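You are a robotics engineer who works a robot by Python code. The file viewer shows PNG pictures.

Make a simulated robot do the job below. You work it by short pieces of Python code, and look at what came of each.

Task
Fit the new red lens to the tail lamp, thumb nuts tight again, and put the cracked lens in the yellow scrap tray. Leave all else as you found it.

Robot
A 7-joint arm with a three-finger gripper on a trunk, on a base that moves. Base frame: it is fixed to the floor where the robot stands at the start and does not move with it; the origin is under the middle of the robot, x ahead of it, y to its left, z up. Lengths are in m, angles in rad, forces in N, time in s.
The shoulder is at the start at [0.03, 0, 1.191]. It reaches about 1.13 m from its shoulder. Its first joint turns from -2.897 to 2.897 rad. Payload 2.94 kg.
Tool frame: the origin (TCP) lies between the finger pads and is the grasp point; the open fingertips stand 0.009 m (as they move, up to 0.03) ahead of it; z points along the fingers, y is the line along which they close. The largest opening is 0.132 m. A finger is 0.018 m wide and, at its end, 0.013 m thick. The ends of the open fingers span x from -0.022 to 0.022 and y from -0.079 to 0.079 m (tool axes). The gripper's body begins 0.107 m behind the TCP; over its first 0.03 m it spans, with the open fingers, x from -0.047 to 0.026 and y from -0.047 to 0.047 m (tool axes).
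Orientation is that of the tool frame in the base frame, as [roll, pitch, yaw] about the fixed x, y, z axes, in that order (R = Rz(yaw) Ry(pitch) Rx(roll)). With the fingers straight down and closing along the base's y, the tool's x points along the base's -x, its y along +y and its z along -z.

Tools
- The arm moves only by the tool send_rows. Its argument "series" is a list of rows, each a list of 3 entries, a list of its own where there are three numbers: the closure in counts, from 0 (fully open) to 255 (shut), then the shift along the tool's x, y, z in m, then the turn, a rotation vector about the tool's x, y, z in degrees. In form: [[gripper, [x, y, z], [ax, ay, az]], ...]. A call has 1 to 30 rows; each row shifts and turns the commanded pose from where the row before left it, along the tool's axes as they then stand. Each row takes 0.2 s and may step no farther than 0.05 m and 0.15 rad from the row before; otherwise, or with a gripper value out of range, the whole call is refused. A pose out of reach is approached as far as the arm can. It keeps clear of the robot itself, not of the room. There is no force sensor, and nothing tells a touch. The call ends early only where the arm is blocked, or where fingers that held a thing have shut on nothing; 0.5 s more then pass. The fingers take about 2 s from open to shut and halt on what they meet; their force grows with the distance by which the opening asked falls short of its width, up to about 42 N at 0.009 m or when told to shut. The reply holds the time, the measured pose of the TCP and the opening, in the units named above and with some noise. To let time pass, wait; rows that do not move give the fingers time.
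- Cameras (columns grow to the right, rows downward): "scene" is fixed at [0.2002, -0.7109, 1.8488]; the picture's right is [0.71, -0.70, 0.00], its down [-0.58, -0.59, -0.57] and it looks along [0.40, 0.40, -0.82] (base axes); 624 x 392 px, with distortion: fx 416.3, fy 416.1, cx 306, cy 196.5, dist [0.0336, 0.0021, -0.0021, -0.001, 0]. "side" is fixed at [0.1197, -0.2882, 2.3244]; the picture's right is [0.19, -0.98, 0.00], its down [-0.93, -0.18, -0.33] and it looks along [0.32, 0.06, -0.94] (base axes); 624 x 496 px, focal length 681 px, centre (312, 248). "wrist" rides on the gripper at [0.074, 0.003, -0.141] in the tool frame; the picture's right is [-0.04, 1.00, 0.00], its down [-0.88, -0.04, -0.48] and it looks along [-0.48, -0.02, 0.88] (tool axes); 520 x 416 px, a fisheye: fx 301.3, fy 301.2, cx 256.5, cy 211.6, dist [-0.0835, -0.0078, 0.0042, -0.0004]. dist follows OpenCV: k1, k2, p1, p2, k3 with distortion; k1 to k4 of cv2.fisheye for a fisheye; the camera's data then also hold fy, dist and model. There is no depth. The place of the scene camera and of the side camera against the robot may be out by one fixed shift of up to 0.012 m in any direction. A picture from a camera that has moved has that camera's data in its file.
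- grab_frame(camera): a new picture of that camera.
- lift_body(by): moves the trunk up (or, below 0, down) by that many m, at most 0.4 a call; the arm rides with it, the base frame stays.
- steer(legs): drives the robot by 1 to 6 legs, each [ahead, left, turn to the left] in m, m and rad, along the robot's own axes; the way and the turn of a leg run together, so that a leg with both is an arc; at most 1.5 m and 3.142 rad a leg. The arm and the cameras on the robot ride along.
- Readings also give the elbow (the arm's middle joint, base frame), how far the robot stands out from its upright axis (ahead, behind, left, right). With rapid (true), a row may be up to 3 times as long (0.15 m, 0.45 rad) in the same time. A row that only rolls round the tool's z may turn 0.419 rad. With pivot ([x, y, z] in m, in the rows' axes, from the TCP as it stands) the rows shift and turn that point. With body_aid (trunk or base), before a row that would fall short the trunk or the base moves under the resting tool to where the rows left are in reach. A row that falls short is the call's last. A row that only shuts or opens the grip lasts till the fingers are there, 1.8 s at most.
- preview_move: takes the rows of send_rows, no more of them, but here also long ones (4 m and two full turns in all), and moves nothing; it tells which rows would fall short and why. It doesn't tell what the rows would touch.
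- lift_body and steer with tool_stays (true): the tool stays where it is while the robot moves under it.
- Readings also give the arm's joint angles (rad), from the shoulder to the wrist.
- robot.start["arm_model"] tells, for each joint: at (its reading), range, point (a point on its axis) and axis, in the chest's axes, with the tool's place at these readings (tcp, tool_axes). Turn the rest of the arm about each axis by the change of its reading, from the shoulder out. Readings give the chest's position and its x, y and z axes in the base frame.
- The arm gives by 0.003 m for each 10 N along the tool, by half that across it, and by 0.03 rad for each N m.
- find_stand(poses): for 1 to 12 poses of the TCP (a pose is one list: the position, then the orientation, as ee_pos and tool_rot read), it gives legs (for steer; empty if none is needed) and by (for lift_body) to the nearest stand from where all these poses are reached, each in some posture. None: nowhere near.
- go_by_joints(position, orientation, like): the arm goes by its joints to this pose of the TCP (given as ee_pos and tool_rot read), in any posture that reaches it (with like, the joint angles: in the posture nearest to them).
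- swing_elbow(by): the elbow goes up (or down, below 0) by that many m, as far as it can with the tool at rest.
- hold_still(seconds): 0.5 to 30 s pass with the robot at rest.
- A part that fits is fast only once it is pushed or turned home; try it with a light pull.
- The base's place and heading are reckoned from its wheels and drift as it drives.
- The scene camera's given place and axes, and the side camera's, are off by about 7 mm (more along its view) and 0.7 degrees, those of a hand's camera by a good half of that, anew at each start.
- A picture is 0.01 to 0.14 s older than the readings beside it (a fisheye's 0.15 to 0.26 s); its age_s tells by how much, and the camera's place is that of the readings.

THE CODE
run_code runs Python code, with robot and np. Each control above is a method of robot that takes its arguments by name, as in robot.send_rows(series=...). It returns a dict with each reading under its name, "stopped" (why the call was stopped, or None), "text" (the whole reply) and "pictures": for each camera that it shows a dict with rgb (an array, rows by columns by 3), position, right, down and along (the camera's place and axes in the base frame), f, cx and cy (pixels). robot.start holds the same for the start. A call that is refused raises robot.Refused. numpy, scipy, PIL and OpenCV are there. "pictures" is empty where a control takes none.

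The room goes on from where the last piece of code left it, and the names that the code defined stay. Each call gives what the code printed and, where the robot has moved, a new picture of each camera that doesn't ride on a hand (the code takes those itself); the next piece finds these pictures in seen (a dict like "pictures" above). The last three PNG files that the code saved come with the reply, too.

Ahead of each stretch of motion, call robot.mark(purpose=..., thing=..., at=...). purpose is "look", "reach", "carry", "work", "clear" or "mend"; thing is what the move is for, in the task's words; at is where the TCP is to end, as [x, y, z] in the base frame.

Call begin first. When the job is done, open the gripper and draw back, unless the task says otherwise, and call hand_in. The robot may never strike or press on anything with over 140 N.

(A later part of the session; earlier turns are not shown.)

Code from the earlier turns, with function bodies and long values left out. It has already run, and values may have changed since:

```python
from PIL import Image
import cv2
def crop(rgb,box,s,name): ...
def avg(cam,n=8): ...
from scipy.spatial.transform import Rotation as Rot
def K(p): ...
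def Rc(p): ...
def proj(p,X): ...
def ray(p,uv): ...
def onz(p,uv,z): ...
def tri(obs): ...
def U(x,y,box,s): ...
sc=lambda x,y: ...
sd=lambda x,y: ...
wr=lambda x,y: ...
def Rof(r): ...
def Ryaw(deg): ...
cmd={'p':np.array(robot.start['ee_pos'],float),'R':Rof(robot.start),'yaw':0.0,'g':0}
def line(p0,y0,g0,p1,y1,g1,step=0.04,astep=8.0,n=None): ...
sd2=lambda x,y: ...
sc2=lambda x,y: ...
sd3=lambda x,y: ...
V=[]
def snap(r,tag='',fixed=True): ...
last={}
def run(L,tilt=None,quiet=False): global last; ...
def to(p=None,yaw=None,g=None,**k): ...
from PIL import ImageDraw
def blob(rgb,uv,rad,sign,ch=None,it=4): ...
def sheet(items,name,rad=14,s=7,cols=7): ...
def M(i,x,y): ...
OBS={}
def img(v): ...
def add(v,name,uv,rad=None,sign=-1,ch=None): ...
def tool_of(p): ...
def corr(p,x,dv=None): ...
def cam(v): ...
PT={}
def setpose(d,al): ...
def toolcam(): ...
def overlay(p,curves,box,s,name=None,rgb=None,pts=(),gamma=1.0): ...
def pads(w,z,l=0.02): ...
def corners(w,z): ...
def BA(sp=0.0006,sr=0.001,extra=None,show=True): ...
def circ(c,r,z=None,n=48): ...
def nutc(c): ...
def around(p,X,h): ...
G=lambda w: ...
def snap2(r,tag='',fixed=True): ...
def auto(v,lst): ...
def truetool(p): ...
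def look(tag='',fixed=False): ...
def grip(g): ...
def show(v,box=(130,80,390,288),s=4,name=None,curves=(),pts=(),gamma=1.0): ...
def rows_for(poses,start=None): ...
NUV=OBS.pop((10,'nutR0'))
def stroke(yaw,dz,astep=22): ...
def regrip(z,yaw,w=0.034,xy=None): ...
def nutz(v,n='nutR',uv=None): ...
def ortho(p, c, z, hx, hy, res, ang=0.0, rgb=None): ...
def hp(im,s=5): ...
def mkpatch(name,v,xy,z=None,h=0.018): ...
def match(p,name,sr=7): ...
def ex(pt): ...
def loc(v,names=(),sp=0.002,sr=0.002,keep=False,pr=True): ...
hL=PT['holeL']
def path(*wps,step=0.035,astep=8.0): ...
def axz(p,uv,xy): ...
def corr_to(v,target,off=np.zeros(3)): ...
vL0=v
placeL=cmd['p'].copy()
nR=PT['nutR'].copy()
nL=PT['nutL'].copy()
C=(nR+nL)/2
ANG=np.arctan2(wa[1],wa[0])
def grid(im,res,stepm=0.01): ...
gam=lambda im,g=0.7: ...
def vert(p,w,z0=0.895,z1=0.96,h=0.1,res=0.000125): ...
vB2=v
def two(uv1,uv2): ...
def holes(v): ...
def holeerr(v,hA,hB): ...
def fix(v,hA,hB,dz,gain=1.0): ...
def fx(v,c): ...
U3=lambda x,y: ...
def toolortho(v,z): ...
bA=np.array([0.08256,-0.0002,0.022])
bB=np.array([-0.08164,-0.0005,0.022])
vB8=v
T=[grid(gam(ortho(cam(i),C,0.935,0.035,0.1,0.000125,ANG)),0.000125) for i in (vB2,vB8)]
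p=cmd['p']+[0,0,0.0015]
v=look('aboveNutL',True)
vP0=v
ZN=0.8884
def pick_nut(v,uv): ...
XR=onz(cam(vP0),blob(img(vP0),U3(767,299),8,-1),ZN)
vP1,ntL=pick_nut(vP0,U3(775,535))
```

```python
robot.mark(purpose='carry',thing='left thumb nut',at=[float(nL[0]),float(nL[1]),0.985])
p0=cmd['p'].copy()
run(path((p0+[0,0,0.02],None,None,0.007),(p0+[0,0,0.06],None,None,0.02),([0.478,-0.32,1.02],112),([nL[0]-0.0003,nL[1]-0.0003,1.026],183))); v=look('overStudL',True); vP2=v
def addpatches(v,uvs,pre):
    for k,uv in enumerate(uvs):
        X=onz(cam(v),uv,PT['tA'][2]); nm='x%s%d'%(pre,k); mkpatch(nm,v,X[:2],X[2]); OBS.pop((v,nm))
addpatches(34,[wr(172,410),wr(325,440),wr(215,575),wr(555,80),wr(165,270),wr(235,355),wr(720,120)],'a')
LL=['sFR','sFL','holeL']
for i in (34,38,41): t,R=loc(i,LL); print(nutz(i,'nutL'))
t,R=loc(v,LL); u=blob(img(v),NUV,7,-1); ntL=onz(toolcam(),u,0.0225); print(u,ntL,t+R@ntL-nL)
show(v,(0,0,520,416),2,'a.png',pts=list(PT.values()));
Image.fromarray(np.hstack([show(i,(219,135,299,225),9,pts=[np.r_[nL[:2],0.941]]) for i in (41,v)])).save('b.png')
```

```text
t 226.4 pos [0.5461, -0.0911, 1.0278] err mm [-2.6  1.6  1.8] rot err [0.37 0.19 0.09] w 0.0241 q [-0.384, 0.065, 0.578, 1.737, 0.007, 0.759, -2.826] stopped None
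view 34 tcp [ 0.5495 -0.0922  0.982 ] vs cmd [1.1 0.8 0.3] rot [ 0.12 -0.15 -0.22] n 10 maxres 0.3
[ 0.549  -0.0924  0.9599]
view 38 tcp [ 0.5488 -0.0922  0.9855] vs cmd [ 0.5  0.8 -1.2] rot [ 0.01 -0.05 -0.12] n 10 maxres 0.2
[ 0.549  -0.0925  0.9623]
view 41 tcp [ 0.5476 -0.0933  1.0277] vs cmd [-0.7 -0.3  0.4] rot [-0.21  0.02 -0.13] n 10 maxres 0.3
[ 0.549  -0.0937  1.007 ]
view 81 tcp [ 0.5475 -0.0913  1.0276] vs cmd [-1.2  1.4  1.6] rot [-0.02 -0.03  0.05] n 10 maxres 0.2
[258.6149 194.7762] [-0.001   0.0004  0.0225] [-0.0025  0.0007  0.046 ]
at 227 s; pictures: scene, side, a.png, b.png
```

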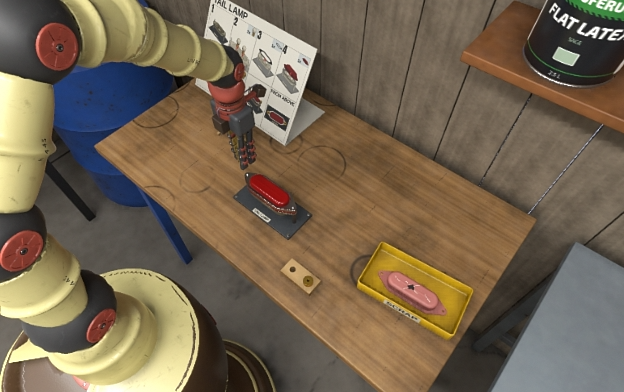

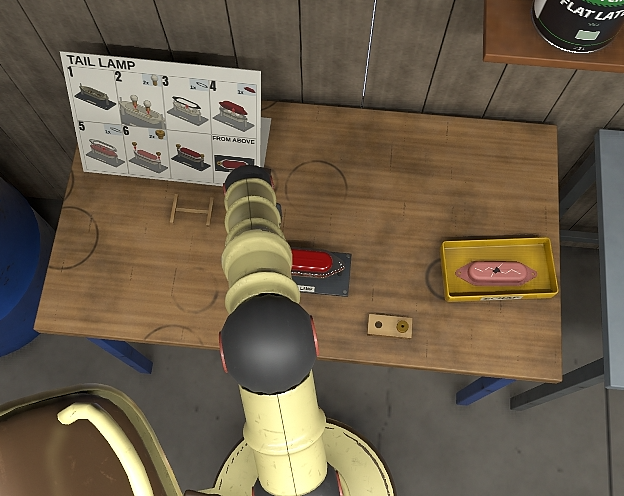

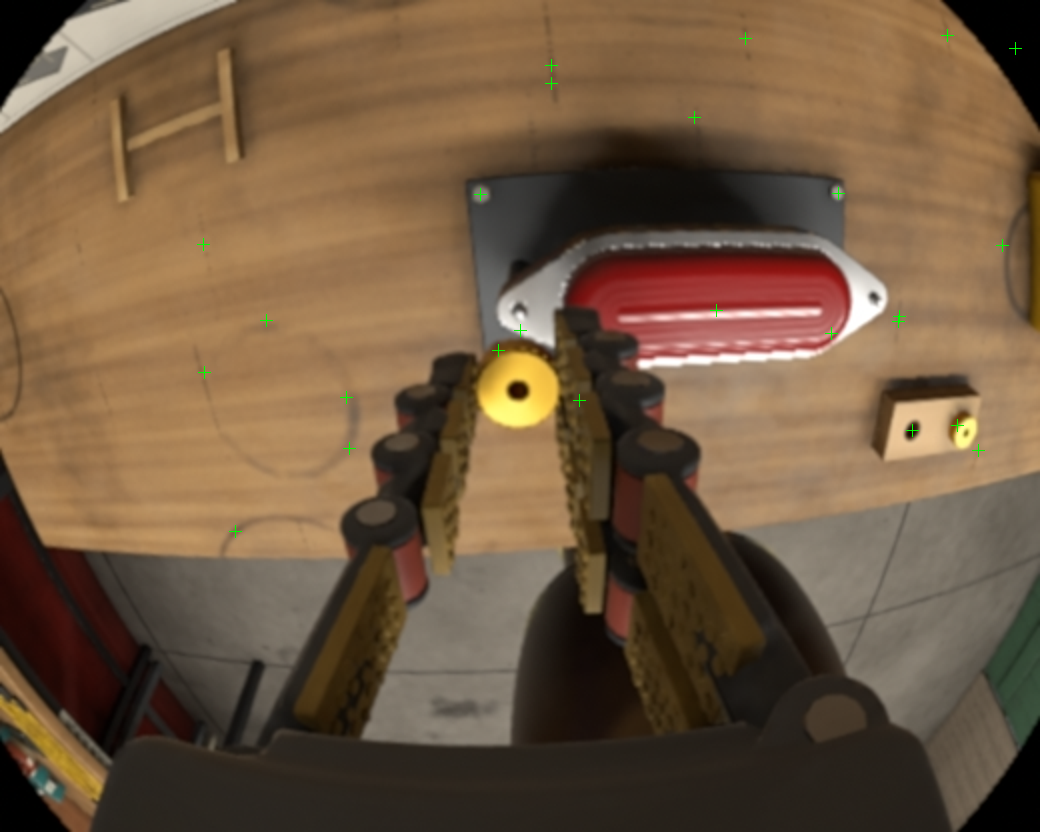

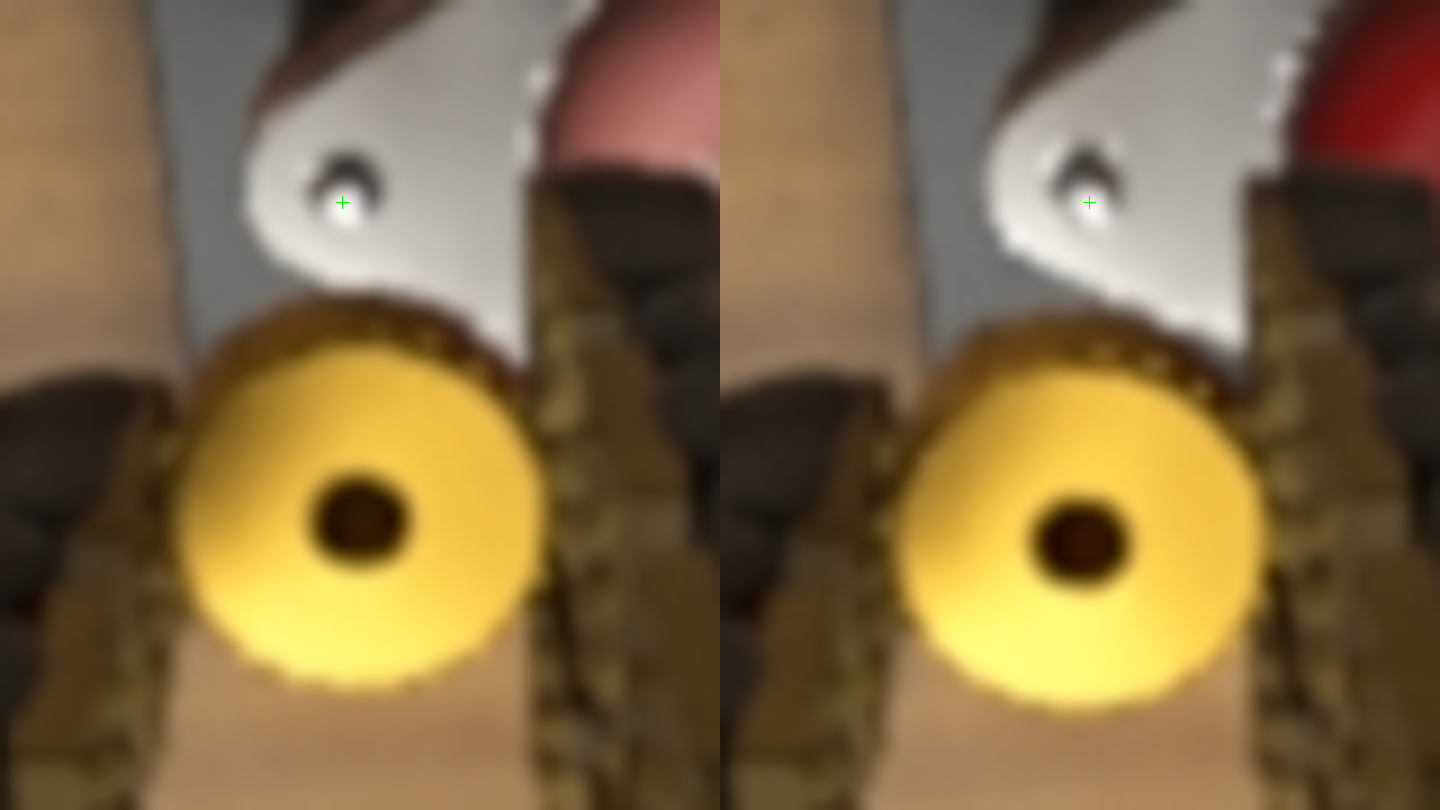

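```python
def set_nut(v,n,nt,LMS):
    p=corr_to(v,[n[0],n[1],0.969],nt)
    run(path((p,None,None,0.008))); v=look('n1'); t,R=loc(v,LMS); e=t+R@nt-n; print(e)
    for z in (0.9672,0.9662):
        if np.linalg.norm(e[:2])<0.0005: break
        run([(corr_to(v,[n[0],n[1],z],nt),cmd['yaw'],255)]); v=look('n2'); t,R=loc(v,LMS); e=t+R@nt-n; print(e)
    if np.linalg.norm(e[:2])<0.0009:
        p=corr_to(v,[n[0],n[1],0.9605],nt); p1=p.copy(); p1[2]=cmd['p'][2]-0.001
        run(path((p1,),(p,None,None,0.0018))); v=look('n3'); t,R=loc(v,LMS); e=t+R@nt-n; print(e,blob(img(v),NUV,7,-1))
    return v
vP3=set_nut(vP2,nL,ntL,LL)
Image.fromarray(np.hstack([show(i,(219,135,299,225),6) for i in (38,vP2,vP3)])).save('b.png')
```

```text
t 228.8 pos [0.5493, -0.093, 0.991] err mm [-1.9  0.4  1.1] rot err [ 0.15  0.01 -0.08] w 0.0241 q [-0.382, 0.112, 0.611, 1.726, 0.003, 0.689, -2.826] stopped None
view 82 tcp [ 0.55   -0.0929  0.9918] vs cmd [-1.2  0.5  1.9] rot [-0.01 -0.02  0.04] n 10 maxres 0.2
[ 0.     -0.001   0.0102]
t 229.8 pos [0.5487, -0.0918, 0.9899] err mm [-2.5  0.6  2.1] rot err [ 0.14  0.12 -0.08] w 0.0241 q [-0.384, 0.113, 0.613, 1.724, 0.003, 0.686, -2.822] stopped None
view 83 tcp [ 0.5496 -0.0919  0.99  ] vs cmd [-1.6  0.6  2.1] rot [-0.02 -0.03  0.04] n 10 maxres 0.3
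[-0.0004  0.0001  0.0084]
t 231.5 pos [0.5497, -0.0917, 0.9851] err mm [-1.9  0.8  4.2] rot err [ 0.03  0.12 -0.08] w 0.0241 q [-0.384, 0.122, 0.618, 1.721, 0.002, 0.679, -2.82] stopped None
view 84 tcp [ 0.5497 -0.0921  0.9844] vs cmd [-1.9  0.4  3.6] rot [-0.06  0.02  0.03] n 10 maxres 0.2
[-0.0003 -0.0002  0.0028] [258.6361 194.7671]
at 232 s; pictures: scene, side, b.png
```

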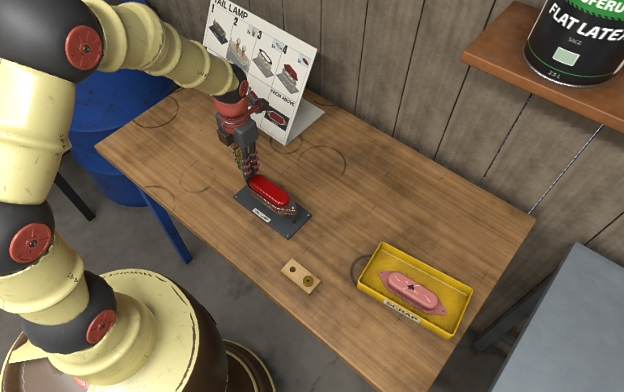

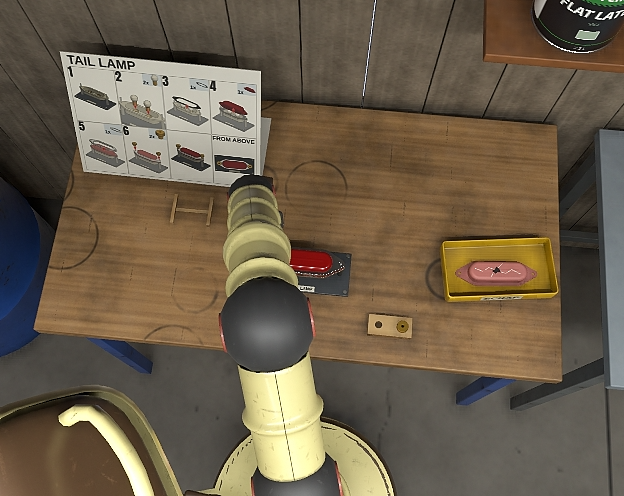

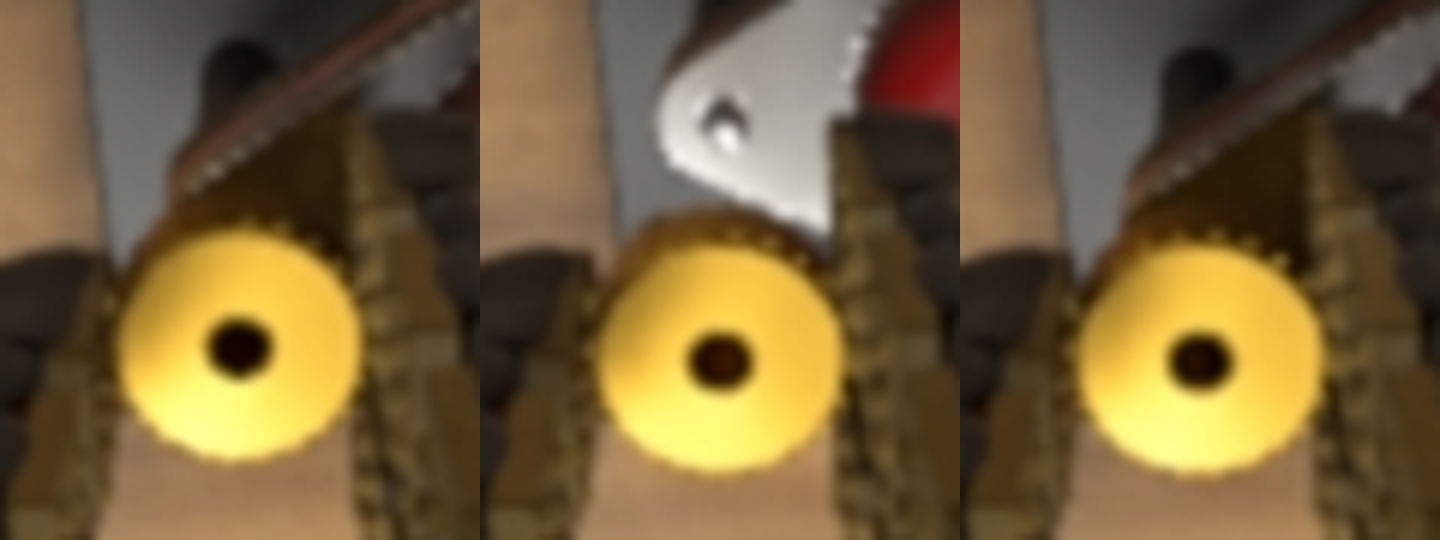

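```python
def stroke_p(yaw,piv,astep=20):
    piv=np.array([piv[0],piv[1],0.0]); y0=cmd['yaw']; n=int(np.ceil(abs(yaw-y0)/astep)); d=(yaw-y0)/n
    global last
    r=robot.send_rows(series=[[int(cmd['g']),[0,0,0],[0,0,-d]]]*n,pivot=[float(x) for x in piv]); last=r
    R1=Ryaw(yaw); cmd.update(p=cmd['p']+cmd['R']@piv-R1@piv,R=R1,yaw=yaw)
    e=np.array(r['ee_pos'])-cmd['p']; er=Rot.from_matrix(Rof(r)@cmd['R'].T).as_rotvec(degrees=True)
    print('t',r['t'],'pos',r['ee_pos'],'err mm',np.round(e*1000,1),'rot err',np.round(er,2),'w',r['width'],'q7',r['joint angles'][6],'stopped',r['stopped'])
    if r['stopped']: print(r['text']); raise RuntimeError('stopped')
robot.mark(purpose='work',thing='left thumb nut',at=[float(nL[0]),float(nL[1]),0.982])
stroke_p(-143,ntL,astep=15); v=look('t1'); t,R=loc(v,['sFR','sFL']); print(t+R@ntL-nL,nutz(v,'nutL')-nL); z0=t[2]
run(path((cmd['p']+[0,0,0.005],None,None,0.0025))); v=look('t1pull'); t,R=loc(v,['sFR','sFL']); print('pull rise',t[2]-z0,nutz(v,'nutL')-nL)
Image.fromarray(np.hstack([show(i,(219,135,299,225),6) for i in (vL0,v-1,v)])).save('b.png')
```

```text
t 236.8 pos [0.5491, -0.0912, 0.9827] err mm [-2.1  0.8  1.8] rot err [-0.15 -0.04  0.07] w 0.0241 q7 2.88 stopped None
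view 85 tcp [ 0.5494 -0.0919  0.9836] vs cmd [-1.7  0.1  2.7] rot [-0.11 -0.14 -0.02] n 12 maxres 0.4
[-0.0001 -0.0005  0.002 ] [ 0.0002 -0.0003  0.0028]
t 237.8 pos [0.5492, -0.0912, 0.9828] err mm [-2.   0.8 -3.1] rot err [-0.13  0.12 -0.04] w 0.0241 q [-0.387, 0.122, 0.618, 1.723, -0.005, 0.677, 2.878] stopped None
view 86 tcp [ 0.5494 -0.0919  0.9837] vs cmd [-1.8  0.1 -2.2] rot [-0.11 -0.1  -0.02] n 12 maxres 0.3
pull rise 5.386192161394021e-05 [ 0.0001 -0.0002  0.0029]
at 238 s; pictures: scene, side, b.png
```

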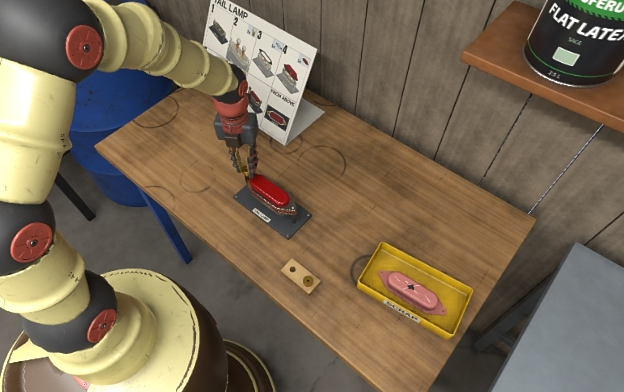

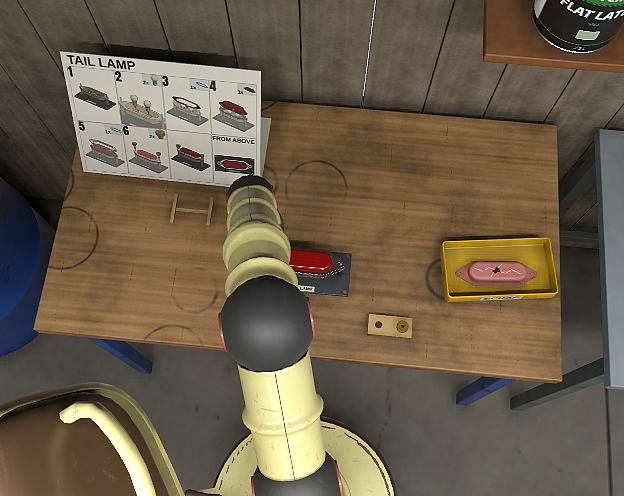

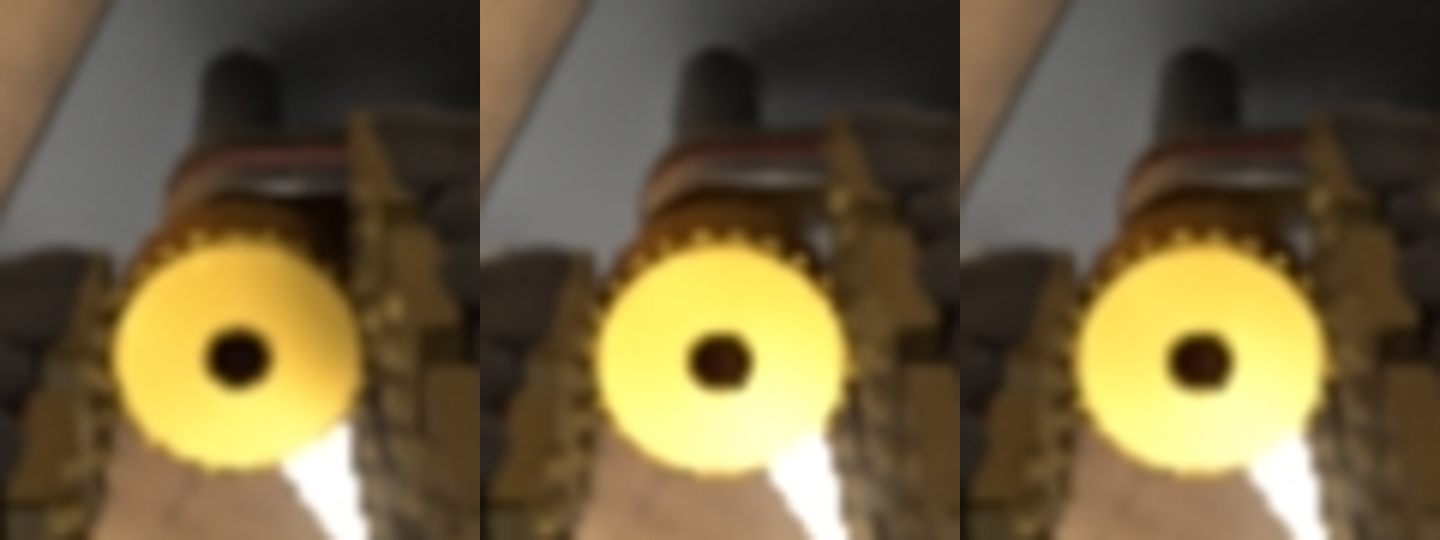

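```python
def yawerr(v):
    t,R=truetool(cam(v)); return Rot.from_matrix(R@V[v]['cmd']['R'].T).as_rotvec(degrees=True)[2]
xy=np.array([0.5506,-0.0926]); z=0.9815
for k in range(3):
    regrip(z,183,xy=xy); v=snap2(last,'gL',False); t,R=loc(v,LL); piv=R.T@(nL-t); print('nut in tool',piv,nutz(v,'nutL')-nL)
    stroke_p(-143,piv,astep=22); v=snap2(last,'sL',False)
    xy=xy+0.5*(nL-t)[:2]; z=z-0.00065+0.5*((0.9836-0.00065*k)-t[2])
v=look('t4'); t,R=loc(v,['sFR','sFL']); print(nutz(v,'nutL')-nL,yawerr(v))
Image.fromarray(np.hstack([show(i,(219,135,299,225),6) for i in (vL0,85,v)])).save('b.png')
```

```text
t 243.5 pos [0.5492, -0.0912, 0.9831] err mm [-1.4  1.4  1.6] rot err [-0.04  0.06 -0.08] w 0.0241 q [-0.386, 0.124, 0.618, 1.723, -0.002, 0.674, -2.813] stopped None
view 87 tcp [ 0.5503 -0.0921  0.983 ] vs cmd [-0.3  0.5  1.5] rot [-0.13 -0.04 -0.14] n 10 maxres 0.3
nut in tool [-0.0013  0.0001  0.0239] [ 0.     -0.0002  0.0025]
t 247.0 pos [0.5485, -0.0911, 0.9824] err mm [-1.8  0.8  0.9] rot err [ 0.04 -0.11 -0.1 ] w 0.0241 q7 2.878 stopped None
t 252.1 pos [0.5489, -0.0917, 0.9833] err mm [-1.   1.   2.2] rot err [ 0.09  0.12 -0.02] w 0.0241 q [-0.382, 0.122, 0.618, 1.724, 0.005, 0.674, -2.826] stopped None
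view 89 tcp [ 0.5496 -0.0923  0.983 ] vs cmd [-0.3  0.4  1.9] rot [-0.01  0.01 -0.  ] n 10 maxres 0.2
nut in tool [-0.0007  0.      0.0239] [ 0.     -0.0002  0.0023]
t 255.8 pos [0.5485, -0.0933, 0.9827] err mm [-1.3 -0.9  1.6] rot err [-0.07 -0.05 -0.22] w 0.0235 q7 2.882 stopped None
t 260.9 pos [0.5478, -0.0926, 0.9799] err mm [-1.8  0.2 -0.6] rot err [0.08 0.29 0.15] w 0.024 q [-0.386, 0.126, 0.62, 1.724, 0.002, 0.674, -2.82] stopped None
view 91 tcp [ 0.548  -0.0925  0.981 ] vs cmd [-1.6  0.3  0.6] rot [-0.11  0.1   0.1 ] n 10 maxres 0.4
nut in tool [ 0.001  -0.0001  0.0219] [ 0.     -0.0001  0.0017]
t 264.3 pos [0.5485, -0.0938, 0.98] err mm [-1.4 -0.5 -0.5] rot err [0.12 0.38 0.18] w 0.024 q7 2.866 stopped None
view 93 tcp [ 0.5481 -0.093   0.9802] vs cmd [-1.8  0.3 -0.3] rot [0.   0.07 0.09] n 12 maxres 0.4
[-0.      0.      0.0011] 0.08831610791280739
at 265 s; pictures: scene, side, b.png
```

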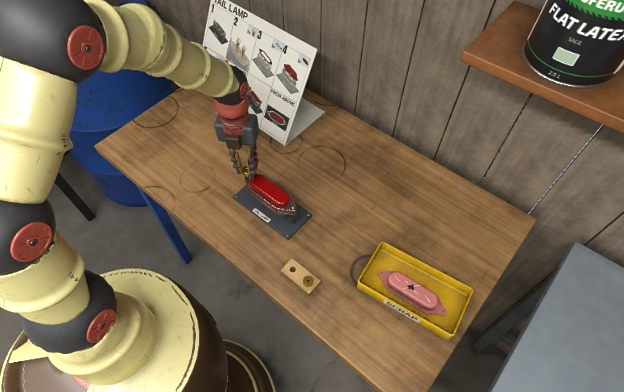

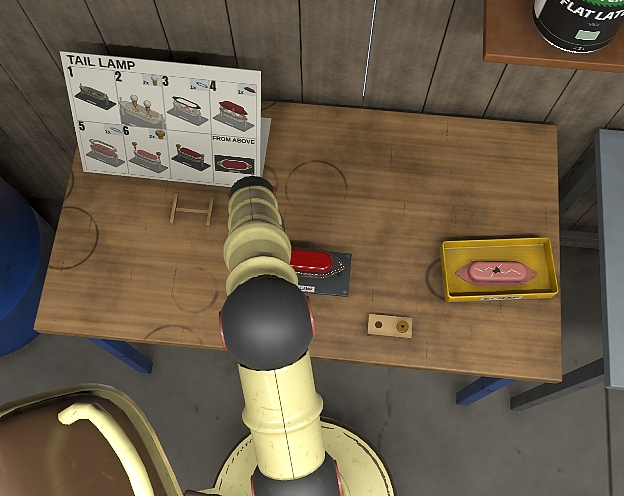

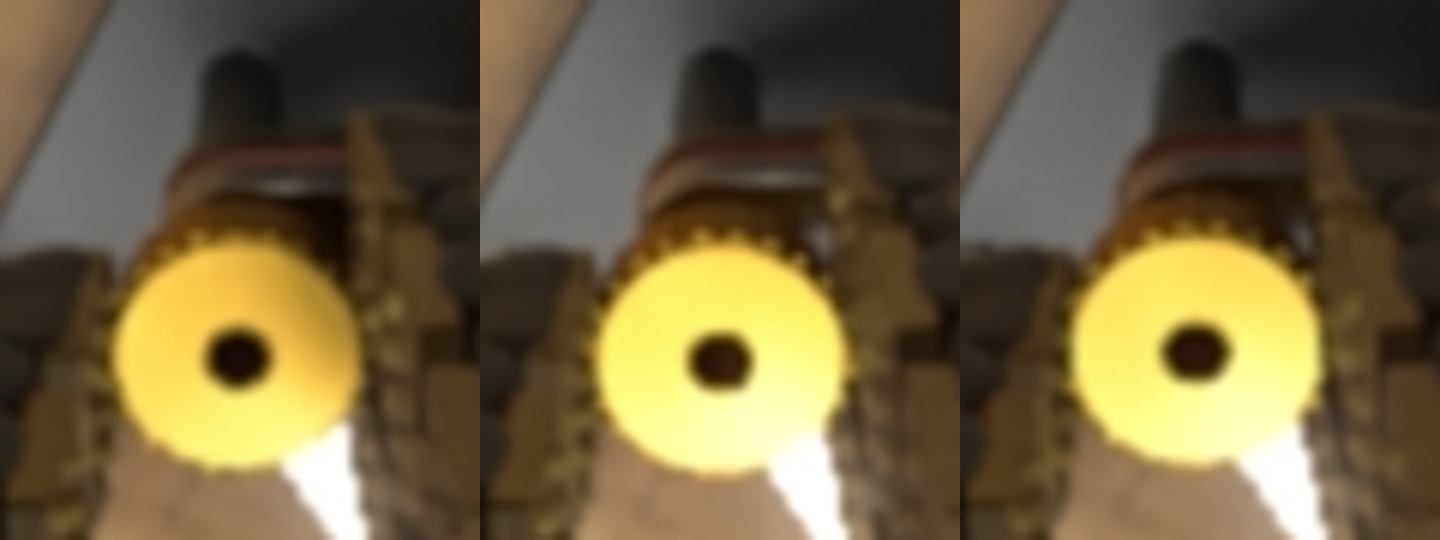

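```python
regrip(0.9815,183,xy=[0.5502,-0.0927]); v=snap2(last,'gL5',False); t,R=loc(v,LL); piv=R.T@(nL-t); print('nut in tool',piv,nutz(v,'nutL')-nL)
vs=[v]
def lag(v): return Rot.from_matrix(tool_of(V[v]['raw'])[1]@V[v]['cmd']['R'].T).as_rotvec(degrees=True)[2]
print(lag(v))
for y in (93,53,13):
    stroke_p(y,piv,astep=12); v=look('tL'); loc(v); vs.append(v); print('lag',lag(v),yawerr(v))
    if lag(v)>0.7: break
Image.fromarray(np.hstack([show(i,(229,163,289,223),7,gamma=0.6) for i in vs])).save('b.png')
```

```text
t 270.0 pos [0.549, -0.0923, 0.9826] err mm [-1.2  0.4  1.1] rot err [ 0.15  0.01 -0.19] w 0.024 q [-0.384, 0.12, 0.62, 1.723, 0.003, 0.674, -2.819] stopped None
view 94 tcp [ 0.5495 -0.0922  0.9836] vs cmd [-0.7  0.5  2.1] rot [-0.05 -0.05 -0.18] n 10 maxres 0.3
nut in tool [-0.0006  0.0001  0.0245] [ 0.     -0.0002  0.0007]
-0.20546833885806104
t 272.0 pos [0.5491, -0.0925, 0.9824] err mm [-0.7  0.9  0.9] rot err [-0.17 -0.1  -0.38] w 0.024 q7 -1.236 stopped None
view 95 tcp [ 0.5492 -0.0931  0.9836] vs cmd [-0.6  0.2  2.1] rot [-0.22 -0.05 -0.41] n 9 maxres 0.3
lag -0.415434014979123 -0.41007197136034224
t 273.6 pos [0.5491, -0.0927, 0.9823] err mm [-0.3  0.7  0.8] rot err [-0.26 -0.06 -0.08] w 0.024 q7 -0.541 stopped None
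view 96 tcp [ 0.5486 -0.093   0.983 ] vs cmd [-0.8  0.3  1.5] rot [-0.12 -0.03 -0.27] n 10 maxres 0.5
lag -0.15920789786744174 -0.2685127223985054
t 275.2 pos [0.5487, -0.0927, 0.9826] err mm [-0.4  0.4  1.1] rot err [-0.16 -0.21  0.04] w 0.024 q7 0.155 stopped None
view 97 tcp [ 0.5486 -0.0925  0.9833] vs cmd [-0.6  0.5  1.8] rot [-0.2  -0.12 -0.19] n 12 maxres 1.3
lag -0.20760148076898266 -0.18609937500399004
at 276 s; pictures: scene, side, b.png
```

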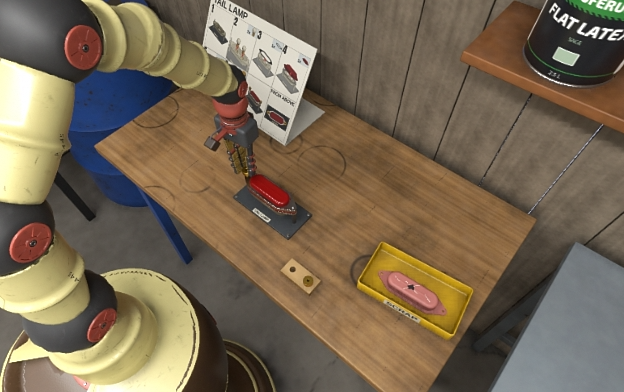

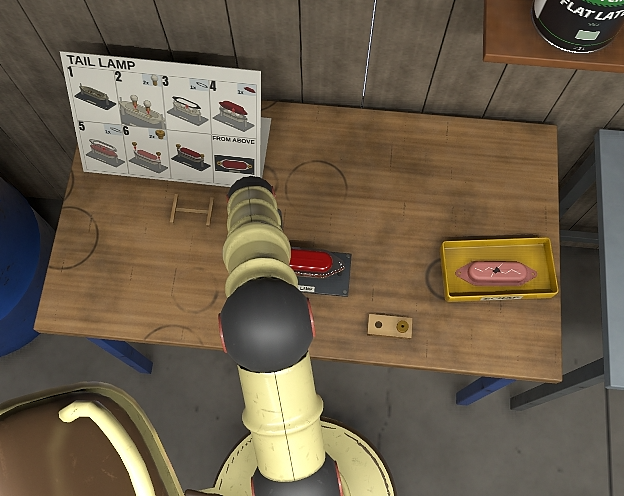

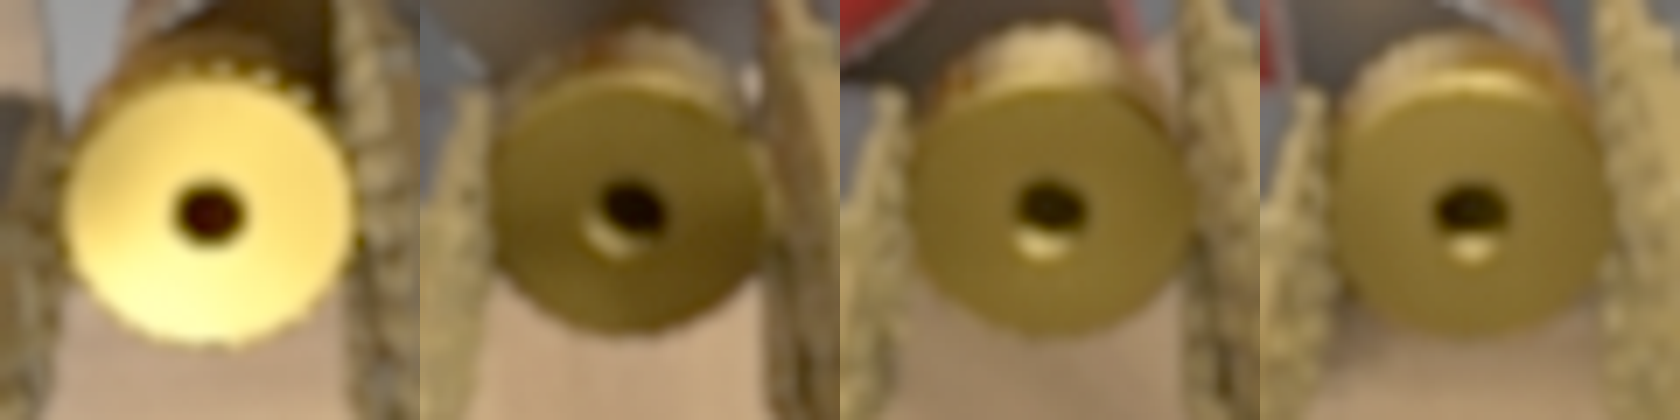

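```python
vs=[]
for y in (-26,-65,-104,-143):
    stroke_p(y,piv,astep=10); v=look('tL'); loc(v); vs.append(v); print('lag',lag(v),yawerr(v))
    if lag(v)>0.6: break
Image.fromarray(np.hstack([show(i,(229,163,289,223),7,gamma=0.6) for i in vs])).save('b.png')
```

```text
t 276.8 pos [0.5468, -0.0928, 0.9827] err mm [-2.3 -0.1  1.2] rot err [-0.08  0.04  0.07] w 0.0241 q7 0.834 stopped None
view 98 tcp [ 0.5475 -0.0916  0.9831] vs cmd [-1.6  1.1  1.6] rot [-0.08  0.05 -0.1 ] n 6 maxres 0.3
lag -0.13945385660418294 -0.10424414818245273
t 279.8 pos [0.5481, -0.0925, 0.9829] err mm [-1.2 -0.1  1.4] rot err [-0.09 -0.08  0.34] w 0.0241 q7 1.511 stopped None
view 99 tcp [ 0.5487 -0.0912  0.9827] vs cmd [-0.7  1.1  1.2] rot [ 0.05 -0.07 -0.14] n 3 maxres 0.1
lag -0.11415380199013528 -0.1380642342305094
t 283.1 pos [0.5486, -0.0926, 0.9831] err mm [-1.1 -0.3  1.6] rot err [-0.19 -0.28  0.38] w 0.0235 q7 2.192 stopped None
view 100 tcp [ 0.5493 -0.0912  0.983 ] vs cmd [-0.4  1.   1.5] rot [-0.09 -0.2  -0.04] n 10 maxres 0.3
lag 0.09145146725289063 -0.04286290013608568
t 285.2 pos [0.5485, -0.0918, 0.9822] err mm [-1.5  0.6  0.7] rot err [-0.   -0.43  0.13] w 0.0235 q7 2.875 stopped None
view 101 tcp [ 0.5494 -0.0919  0.9825] vs cmd [-0.6  0.6  1. ] rot [-0.12 -0.31  0.1 ] n 10 maxres 0.4
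lag 0.21065082553103467 0.10196190903348391
at 287 s; pictures: scene, side, b.png
```

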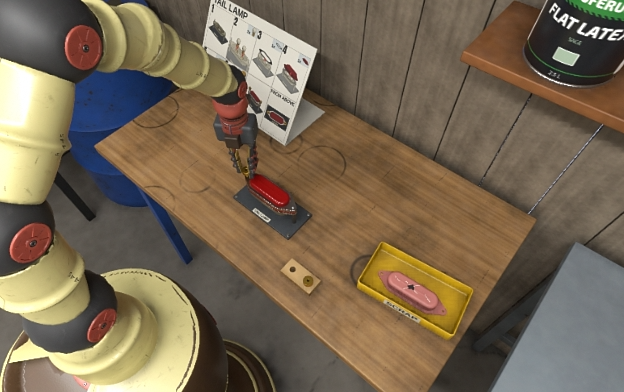

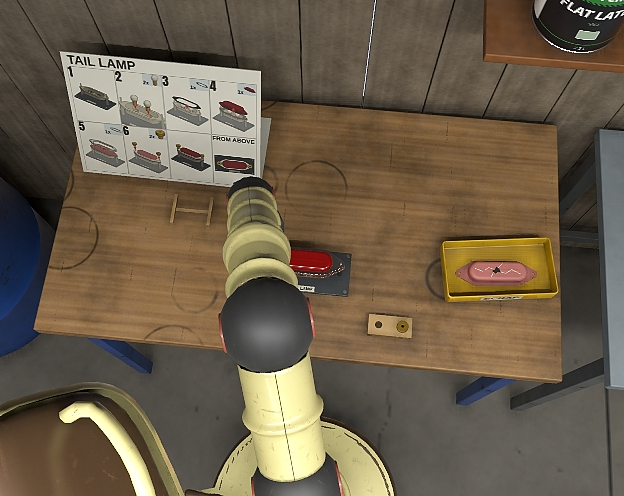

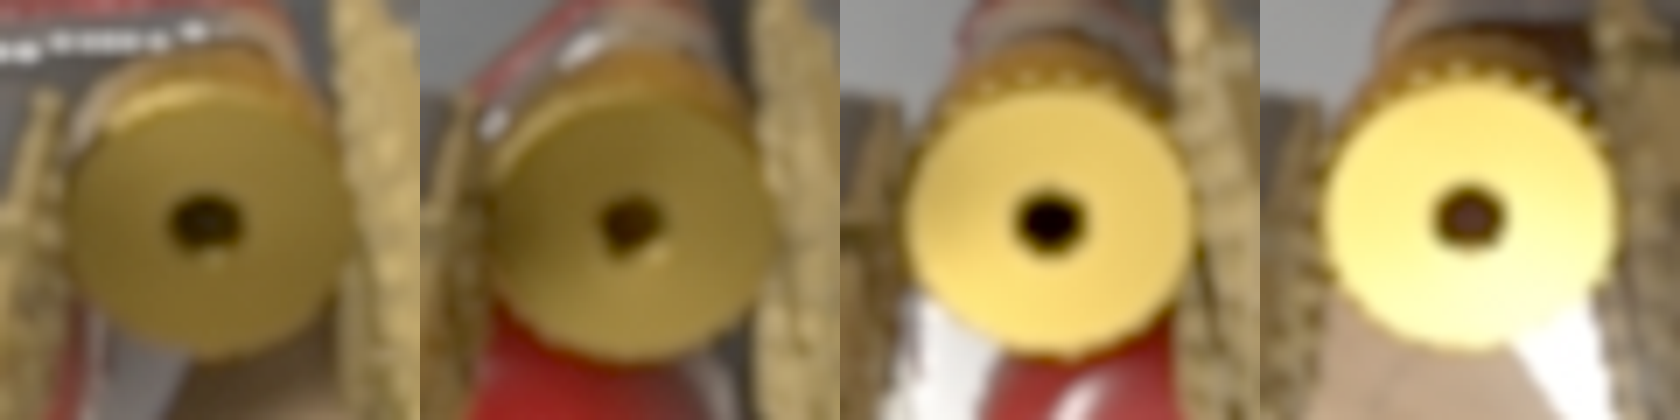

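```python
def polar(v,n,dz=0.0):
    p=cam(v); th=np.radians(np.arange(0,360,0.25)); rr=np.arange(0.0095,0.0155,0.00006)
    X=np.stack([n[0]+np.outer(rr,np.cos(th)),n[1]+np.outer(rr,np.sin(th)),np.full((len(rr),len(th)),n[2]+dz)],-1)
    uv=proj(p,X.reshape(-1,3)).reshape(len(rr),len(th),2).astype(np.float32)
    return cv2.remap(p['rgb'],uv[...,0],uv[...,1],cv2.INTER_CUBIC)
def strip(vs,n,name):
    T=[]
    for i in vs:
        a=polar(i,n); g=np.log(a.astype(np.float32).mean(2)+10); h=g-cv2.GaussianBlur(g,(0,0),sigmaX=25,sigmaY=0.1); h=cv2.GaussianBlur(h,(0,0),sigmaX=4,sigmaY=3)
        im=Image.fromarray(np.clip(128+h*1500,0,255).astype(np.uint8)).convert('RGB'); D=ImageDraw.Draw(im); D.text((2,2),'%d %d'%(i,V[i]['cmd']['yaw']),fill=(0,255,0))
        for x in range(0,1440,60): D.line([x,0,x,12],fill=(255,0,0))
        T.append(np.array(im))
    Image.fromarray(np.vstack(T)).save(name)
strip([vL0,93,94,95,96,97,98,99,100,101],nL,'a.png')
for i in (vL0,93,101): loc(i,['sFR','sFL']); print(nutz(i,'nutL')-nL)
```

```text
view 31 tcp [ 0.5491 -0.0922  0.9811] vs cmd [0.8 0.8 0.4] rot [ 0.09 -0.07  0.01] n 12 maxres 0.4
[ 0.     -0.0001  0.0003]
view 93 tcp [ 0.5481 -0.093   0.9802] vs cmd [-1.8  0.3 -0.3] rot [0.   0.07 0.09] n 12 maxres 0.4
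[-0.      0.      0.0011]
view 101 tcp [ 0.5495 -0.092   0.9823] vs cmd [-0.5  0.4  0.8] rot [-0.05 -0.31  0.09] n 12 maxres 0.4
[ 0.0002 -0.0003 -0.0003]
at 287 s; pictures: a.png
```

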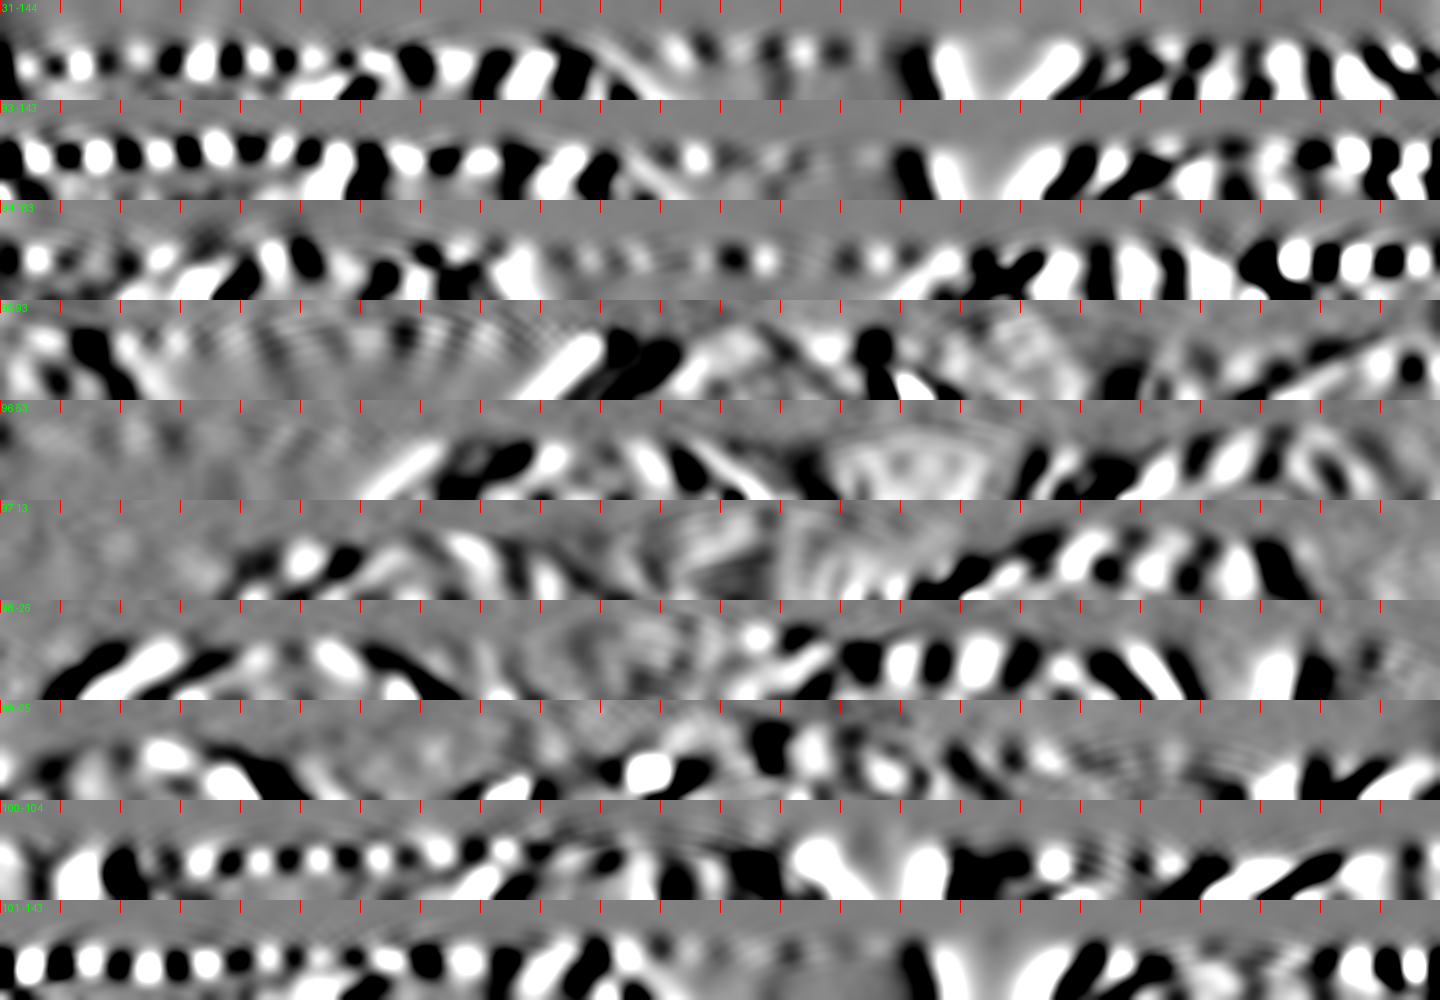

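```python
def nutcentre(v,n):
    p=cam(v); c=onz(p,blob(img(v),NUV,7,-1),n[2]); c0=c.copy()
    return c
def phase(v,n):
    c=nutcentre(v,n); a=polar(v,c); g=np.log(a.astype(np.float32).mean(2)+10); g3=np.hstack([g,g,g]); h=(g3-cv2.GaussianBlur(g3,(0,0),sigmaX=25,sigmaY=0.1))[:,1440:2880]
    th=np.arange(0,360,0.25); cd=cam(v)['position']-c; t0=np.degrees(np.arctan2(cd[1],cd[0])); out=[]
    for tt in (t0,t0+180):
        d=(th-tt+180)%360-180; w=np.where(abs(d)<45,np.cos(np.radians(d*2))**2,0)
        z=(h[45:72].mean(0)*w*np.exp(1j*np.radians(th*24))).sum()/w.sum(); out+= [np.degrees(np.angle(z))/24%15,abs(z)*100]
    return np.round(out,1)
for i in (29,30,31,34,35,36,37,38,39,40,84,85,86,87,88,89,90,91,92,93,94,99,100,101):
    if i in (88,90,92): loc(i,['sFR','sFL'],pr=False)
    ph=phase(i,nL); print(i,V[i]['tag'],V[i]['cmd']['yaw'],ph,'in hand',round((ph[0]-V[i]['cmd']['yaw'])%15,1))
for i in (5,9,10,14,15,16,17,18,19,20,22,23):
    ph=phase(i,nR); print(i,V[i]['tag'],V[i]['cmd']['yaw'],ph,'in hand',round((ph[0]-V[i]['cmd']['yaw'])%15,1))
```

```text
29 aboveL -144.0 [5.4 5.5 7.3 2.2] in hand 14.4
30 atL -144.0 [6.1 6.5 7.  1.5] in hand 0.1
31 gripL -144 [5.4 5.5 7.6 1.5] in hand 14.4
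34 L3 183.0 [3.7 4.9 2.3 2.3] in hand 0.7
35 gL -144 [2.7 6.2 4.7 0.2] in hand 11.7
36 gL -144 [2.1 5.8 0.8 1.3] in hand 11.1
37 gL -144 [14.6  4.9 14.5  1.8] in hand 8.6
38 sL 183.0 [12.4  4.3 11.1  1.4] in hand 9.4
39 gL -144 [12.   3.5 12.7  1.8] in hand 6.0
40 sL 183.0 [10.1  3.1  9.3  1.7] in hand 7.1
84 n3 183.0 [9.5 6.6 7.4 1.6] in hand 6.5
85 t1 -143 [12.6  7.9 12.4  1.6] in hand 5.6
86 t1pull -143.0 [12.6  8.1 12.3  1.7] in hand 5.6
87 gL 183 [12.   7.  11.3  1.6] in hand 9.0
88 sL -143 [2.6 7.7 1.4 0.7] in hand 10.6
89 gL 183 [0.2 6.  0.9 0.8] in hand 12.2
90 sL -143 [5.2 5.7 5.2 0.8] in hand 13.2
91 gL 183 [5.3 2.9 5.3 1.4] in hand 2.3
no landmarks
92 sL -143 [9.4 6.5 5.5 1. ] in hand 2.4
93 t4 -143 [ 9.3  7.9 10.7  1.7] in hand 2.3
94 gL5 183 [10.5  7.3 10.   2. ] in hand 7.5
99 tL -65 [4.7 0.8 6.2 1.1] in hand 9.7
100 tL -104 [6.7 4.4 6.1 3.3] in hand 5.7
101 tL -143 [8.1 8.  9.6 1.8] in hand 1.1
5 aboveR -164.0 [2.9 1.2 1.1 0.1] in hand 1.9
9 again -164.0 [5.2 9.  4.9 1.4] in hand 4.2
10 gripR -164 [5.6 7.7 5.5 1.8] in hand 4.6
14 turn4 164.0 [ 3.9 10.3  0.7  0.8] in hand 4.9
15 g2 -163 [3.5 7.  2.9 1.2] in hand 1.5
16 s2 164.0 [ 0.4  7.4 14.8  1. ] in hand 1.4
17 g3 -163 [1.4 5.5 1.4 1.1] in hand 14.4
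18 s3 164.0 [13.7  5.9 13.2  1. ] in hand 14.7
19 g4 -163 [13.2  6.  11.4  1.6] in hand 11.2
20 s4 164.0 [10.3  6.6  9.2  0.9] in hand 11.3
22 g5 -163 [11.4  7.2 11.5  2. ] in hand 9.4
23 s5 164.0 [8.9 6.7 8.  2. ] in hand 9.9
at 287 s; pictures: none, as the robot has not moved
```

```python
robot.mark(purpose='clear',thing='left thumb nut',at=[float(nL[0]),float(nL[1]),1.01])
run([(cmd['p'].copy(),cmd['yaw'],G(0.04))]+path((cmd['p']+[0,0,0.018],None,G(0.04),0.009))); v=look('leftNutL'); loc(v,['sFR','sFL']); vQ=v
uq=blob(img(v),proj(cam(v),nL)[0],6.5,-1); print(axz(cam(v),uq,nL)-nL); loc(29,['sFR','sFL']); print(axz(cam(29),blob(img(29),proj(cam(29),nL)[0],6.5,-1),nL)-nL)
robot.mark(purpose='reach',thing='right thumb nut',at=[float(XR[0]),float(XR[1]),0.911])
run(path((cmd['p']+[-0.004,-0.012,0.016],-135),([0.48,-0.37,0.995],-18),([XR[0]+0.001,XR[1],0.955],2),([XR[0]+0.001,XR[1],0.93],6,None,0.013))); v=look('aboveNutR',True); vR0=v
print(blob(img(24),NUV,7,-1),[blob(img(i),NUV,7,-1) for i in (25,26,27)])
loc(v,['sNR'])
show(v,(0,0,520,416),3,'a.png',pts=list(PT.values()),curves=[circ(XR,0.0125)]);
Image.fromarray(np.hstack([show(i,(219,135,299,225),8) for i in (29,vQ)])).save('b.png')
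```

```text
t 289.2 pos [0.5489, -0.0907, 1.0013] err mm [-1.1  1.7  1.8] rot err [ 0.01 -0.07  0.13] w 0.0395 q [-0.384, 0.101, 0.6, 1.726, 0.002, 0.709, 2.868] stopped None
view 102 tcp [ 0.5496 -0.0914  1.0009] vs cmd [-0.4  1.   1.4] rot [-0.01 -0.05  0.09] n 13 maxres 0.3
[ 0.     -0.      0.0003]
view 29 tcp [ 0.5493 -0.091   0.9978] vs cmd [-0.6  0.5 -0.2] rot [ 0.13 -0.12  0.03] n 14 maxres 0.3
[-0.0001  0.0001  0.0001]
t 296.7 pos [0.4709, -0.4097, 0.9313] err mm [0.8 0.1 1.3] rot err [ 0.16 -0.1  -0.35] w 0.0395 q [0.318, 0.009, 0.738, 1.922, 0.009, 0.468, -0.435] stopped None
[258.6187 193.1353] [array([258.0554, 192.668 ]), array([258.3332, 192.2456]), array([258.1689, 192.3885])]
view 103 tcp [ 0.4705 -0.4084  0.9318] vs cmd [0.4 1.5 1.8] rot [ 0.2   0.01 -0.37] n 2 maxres 0.2
at 299 s; pictures: scene, side, a.png, b.png
```

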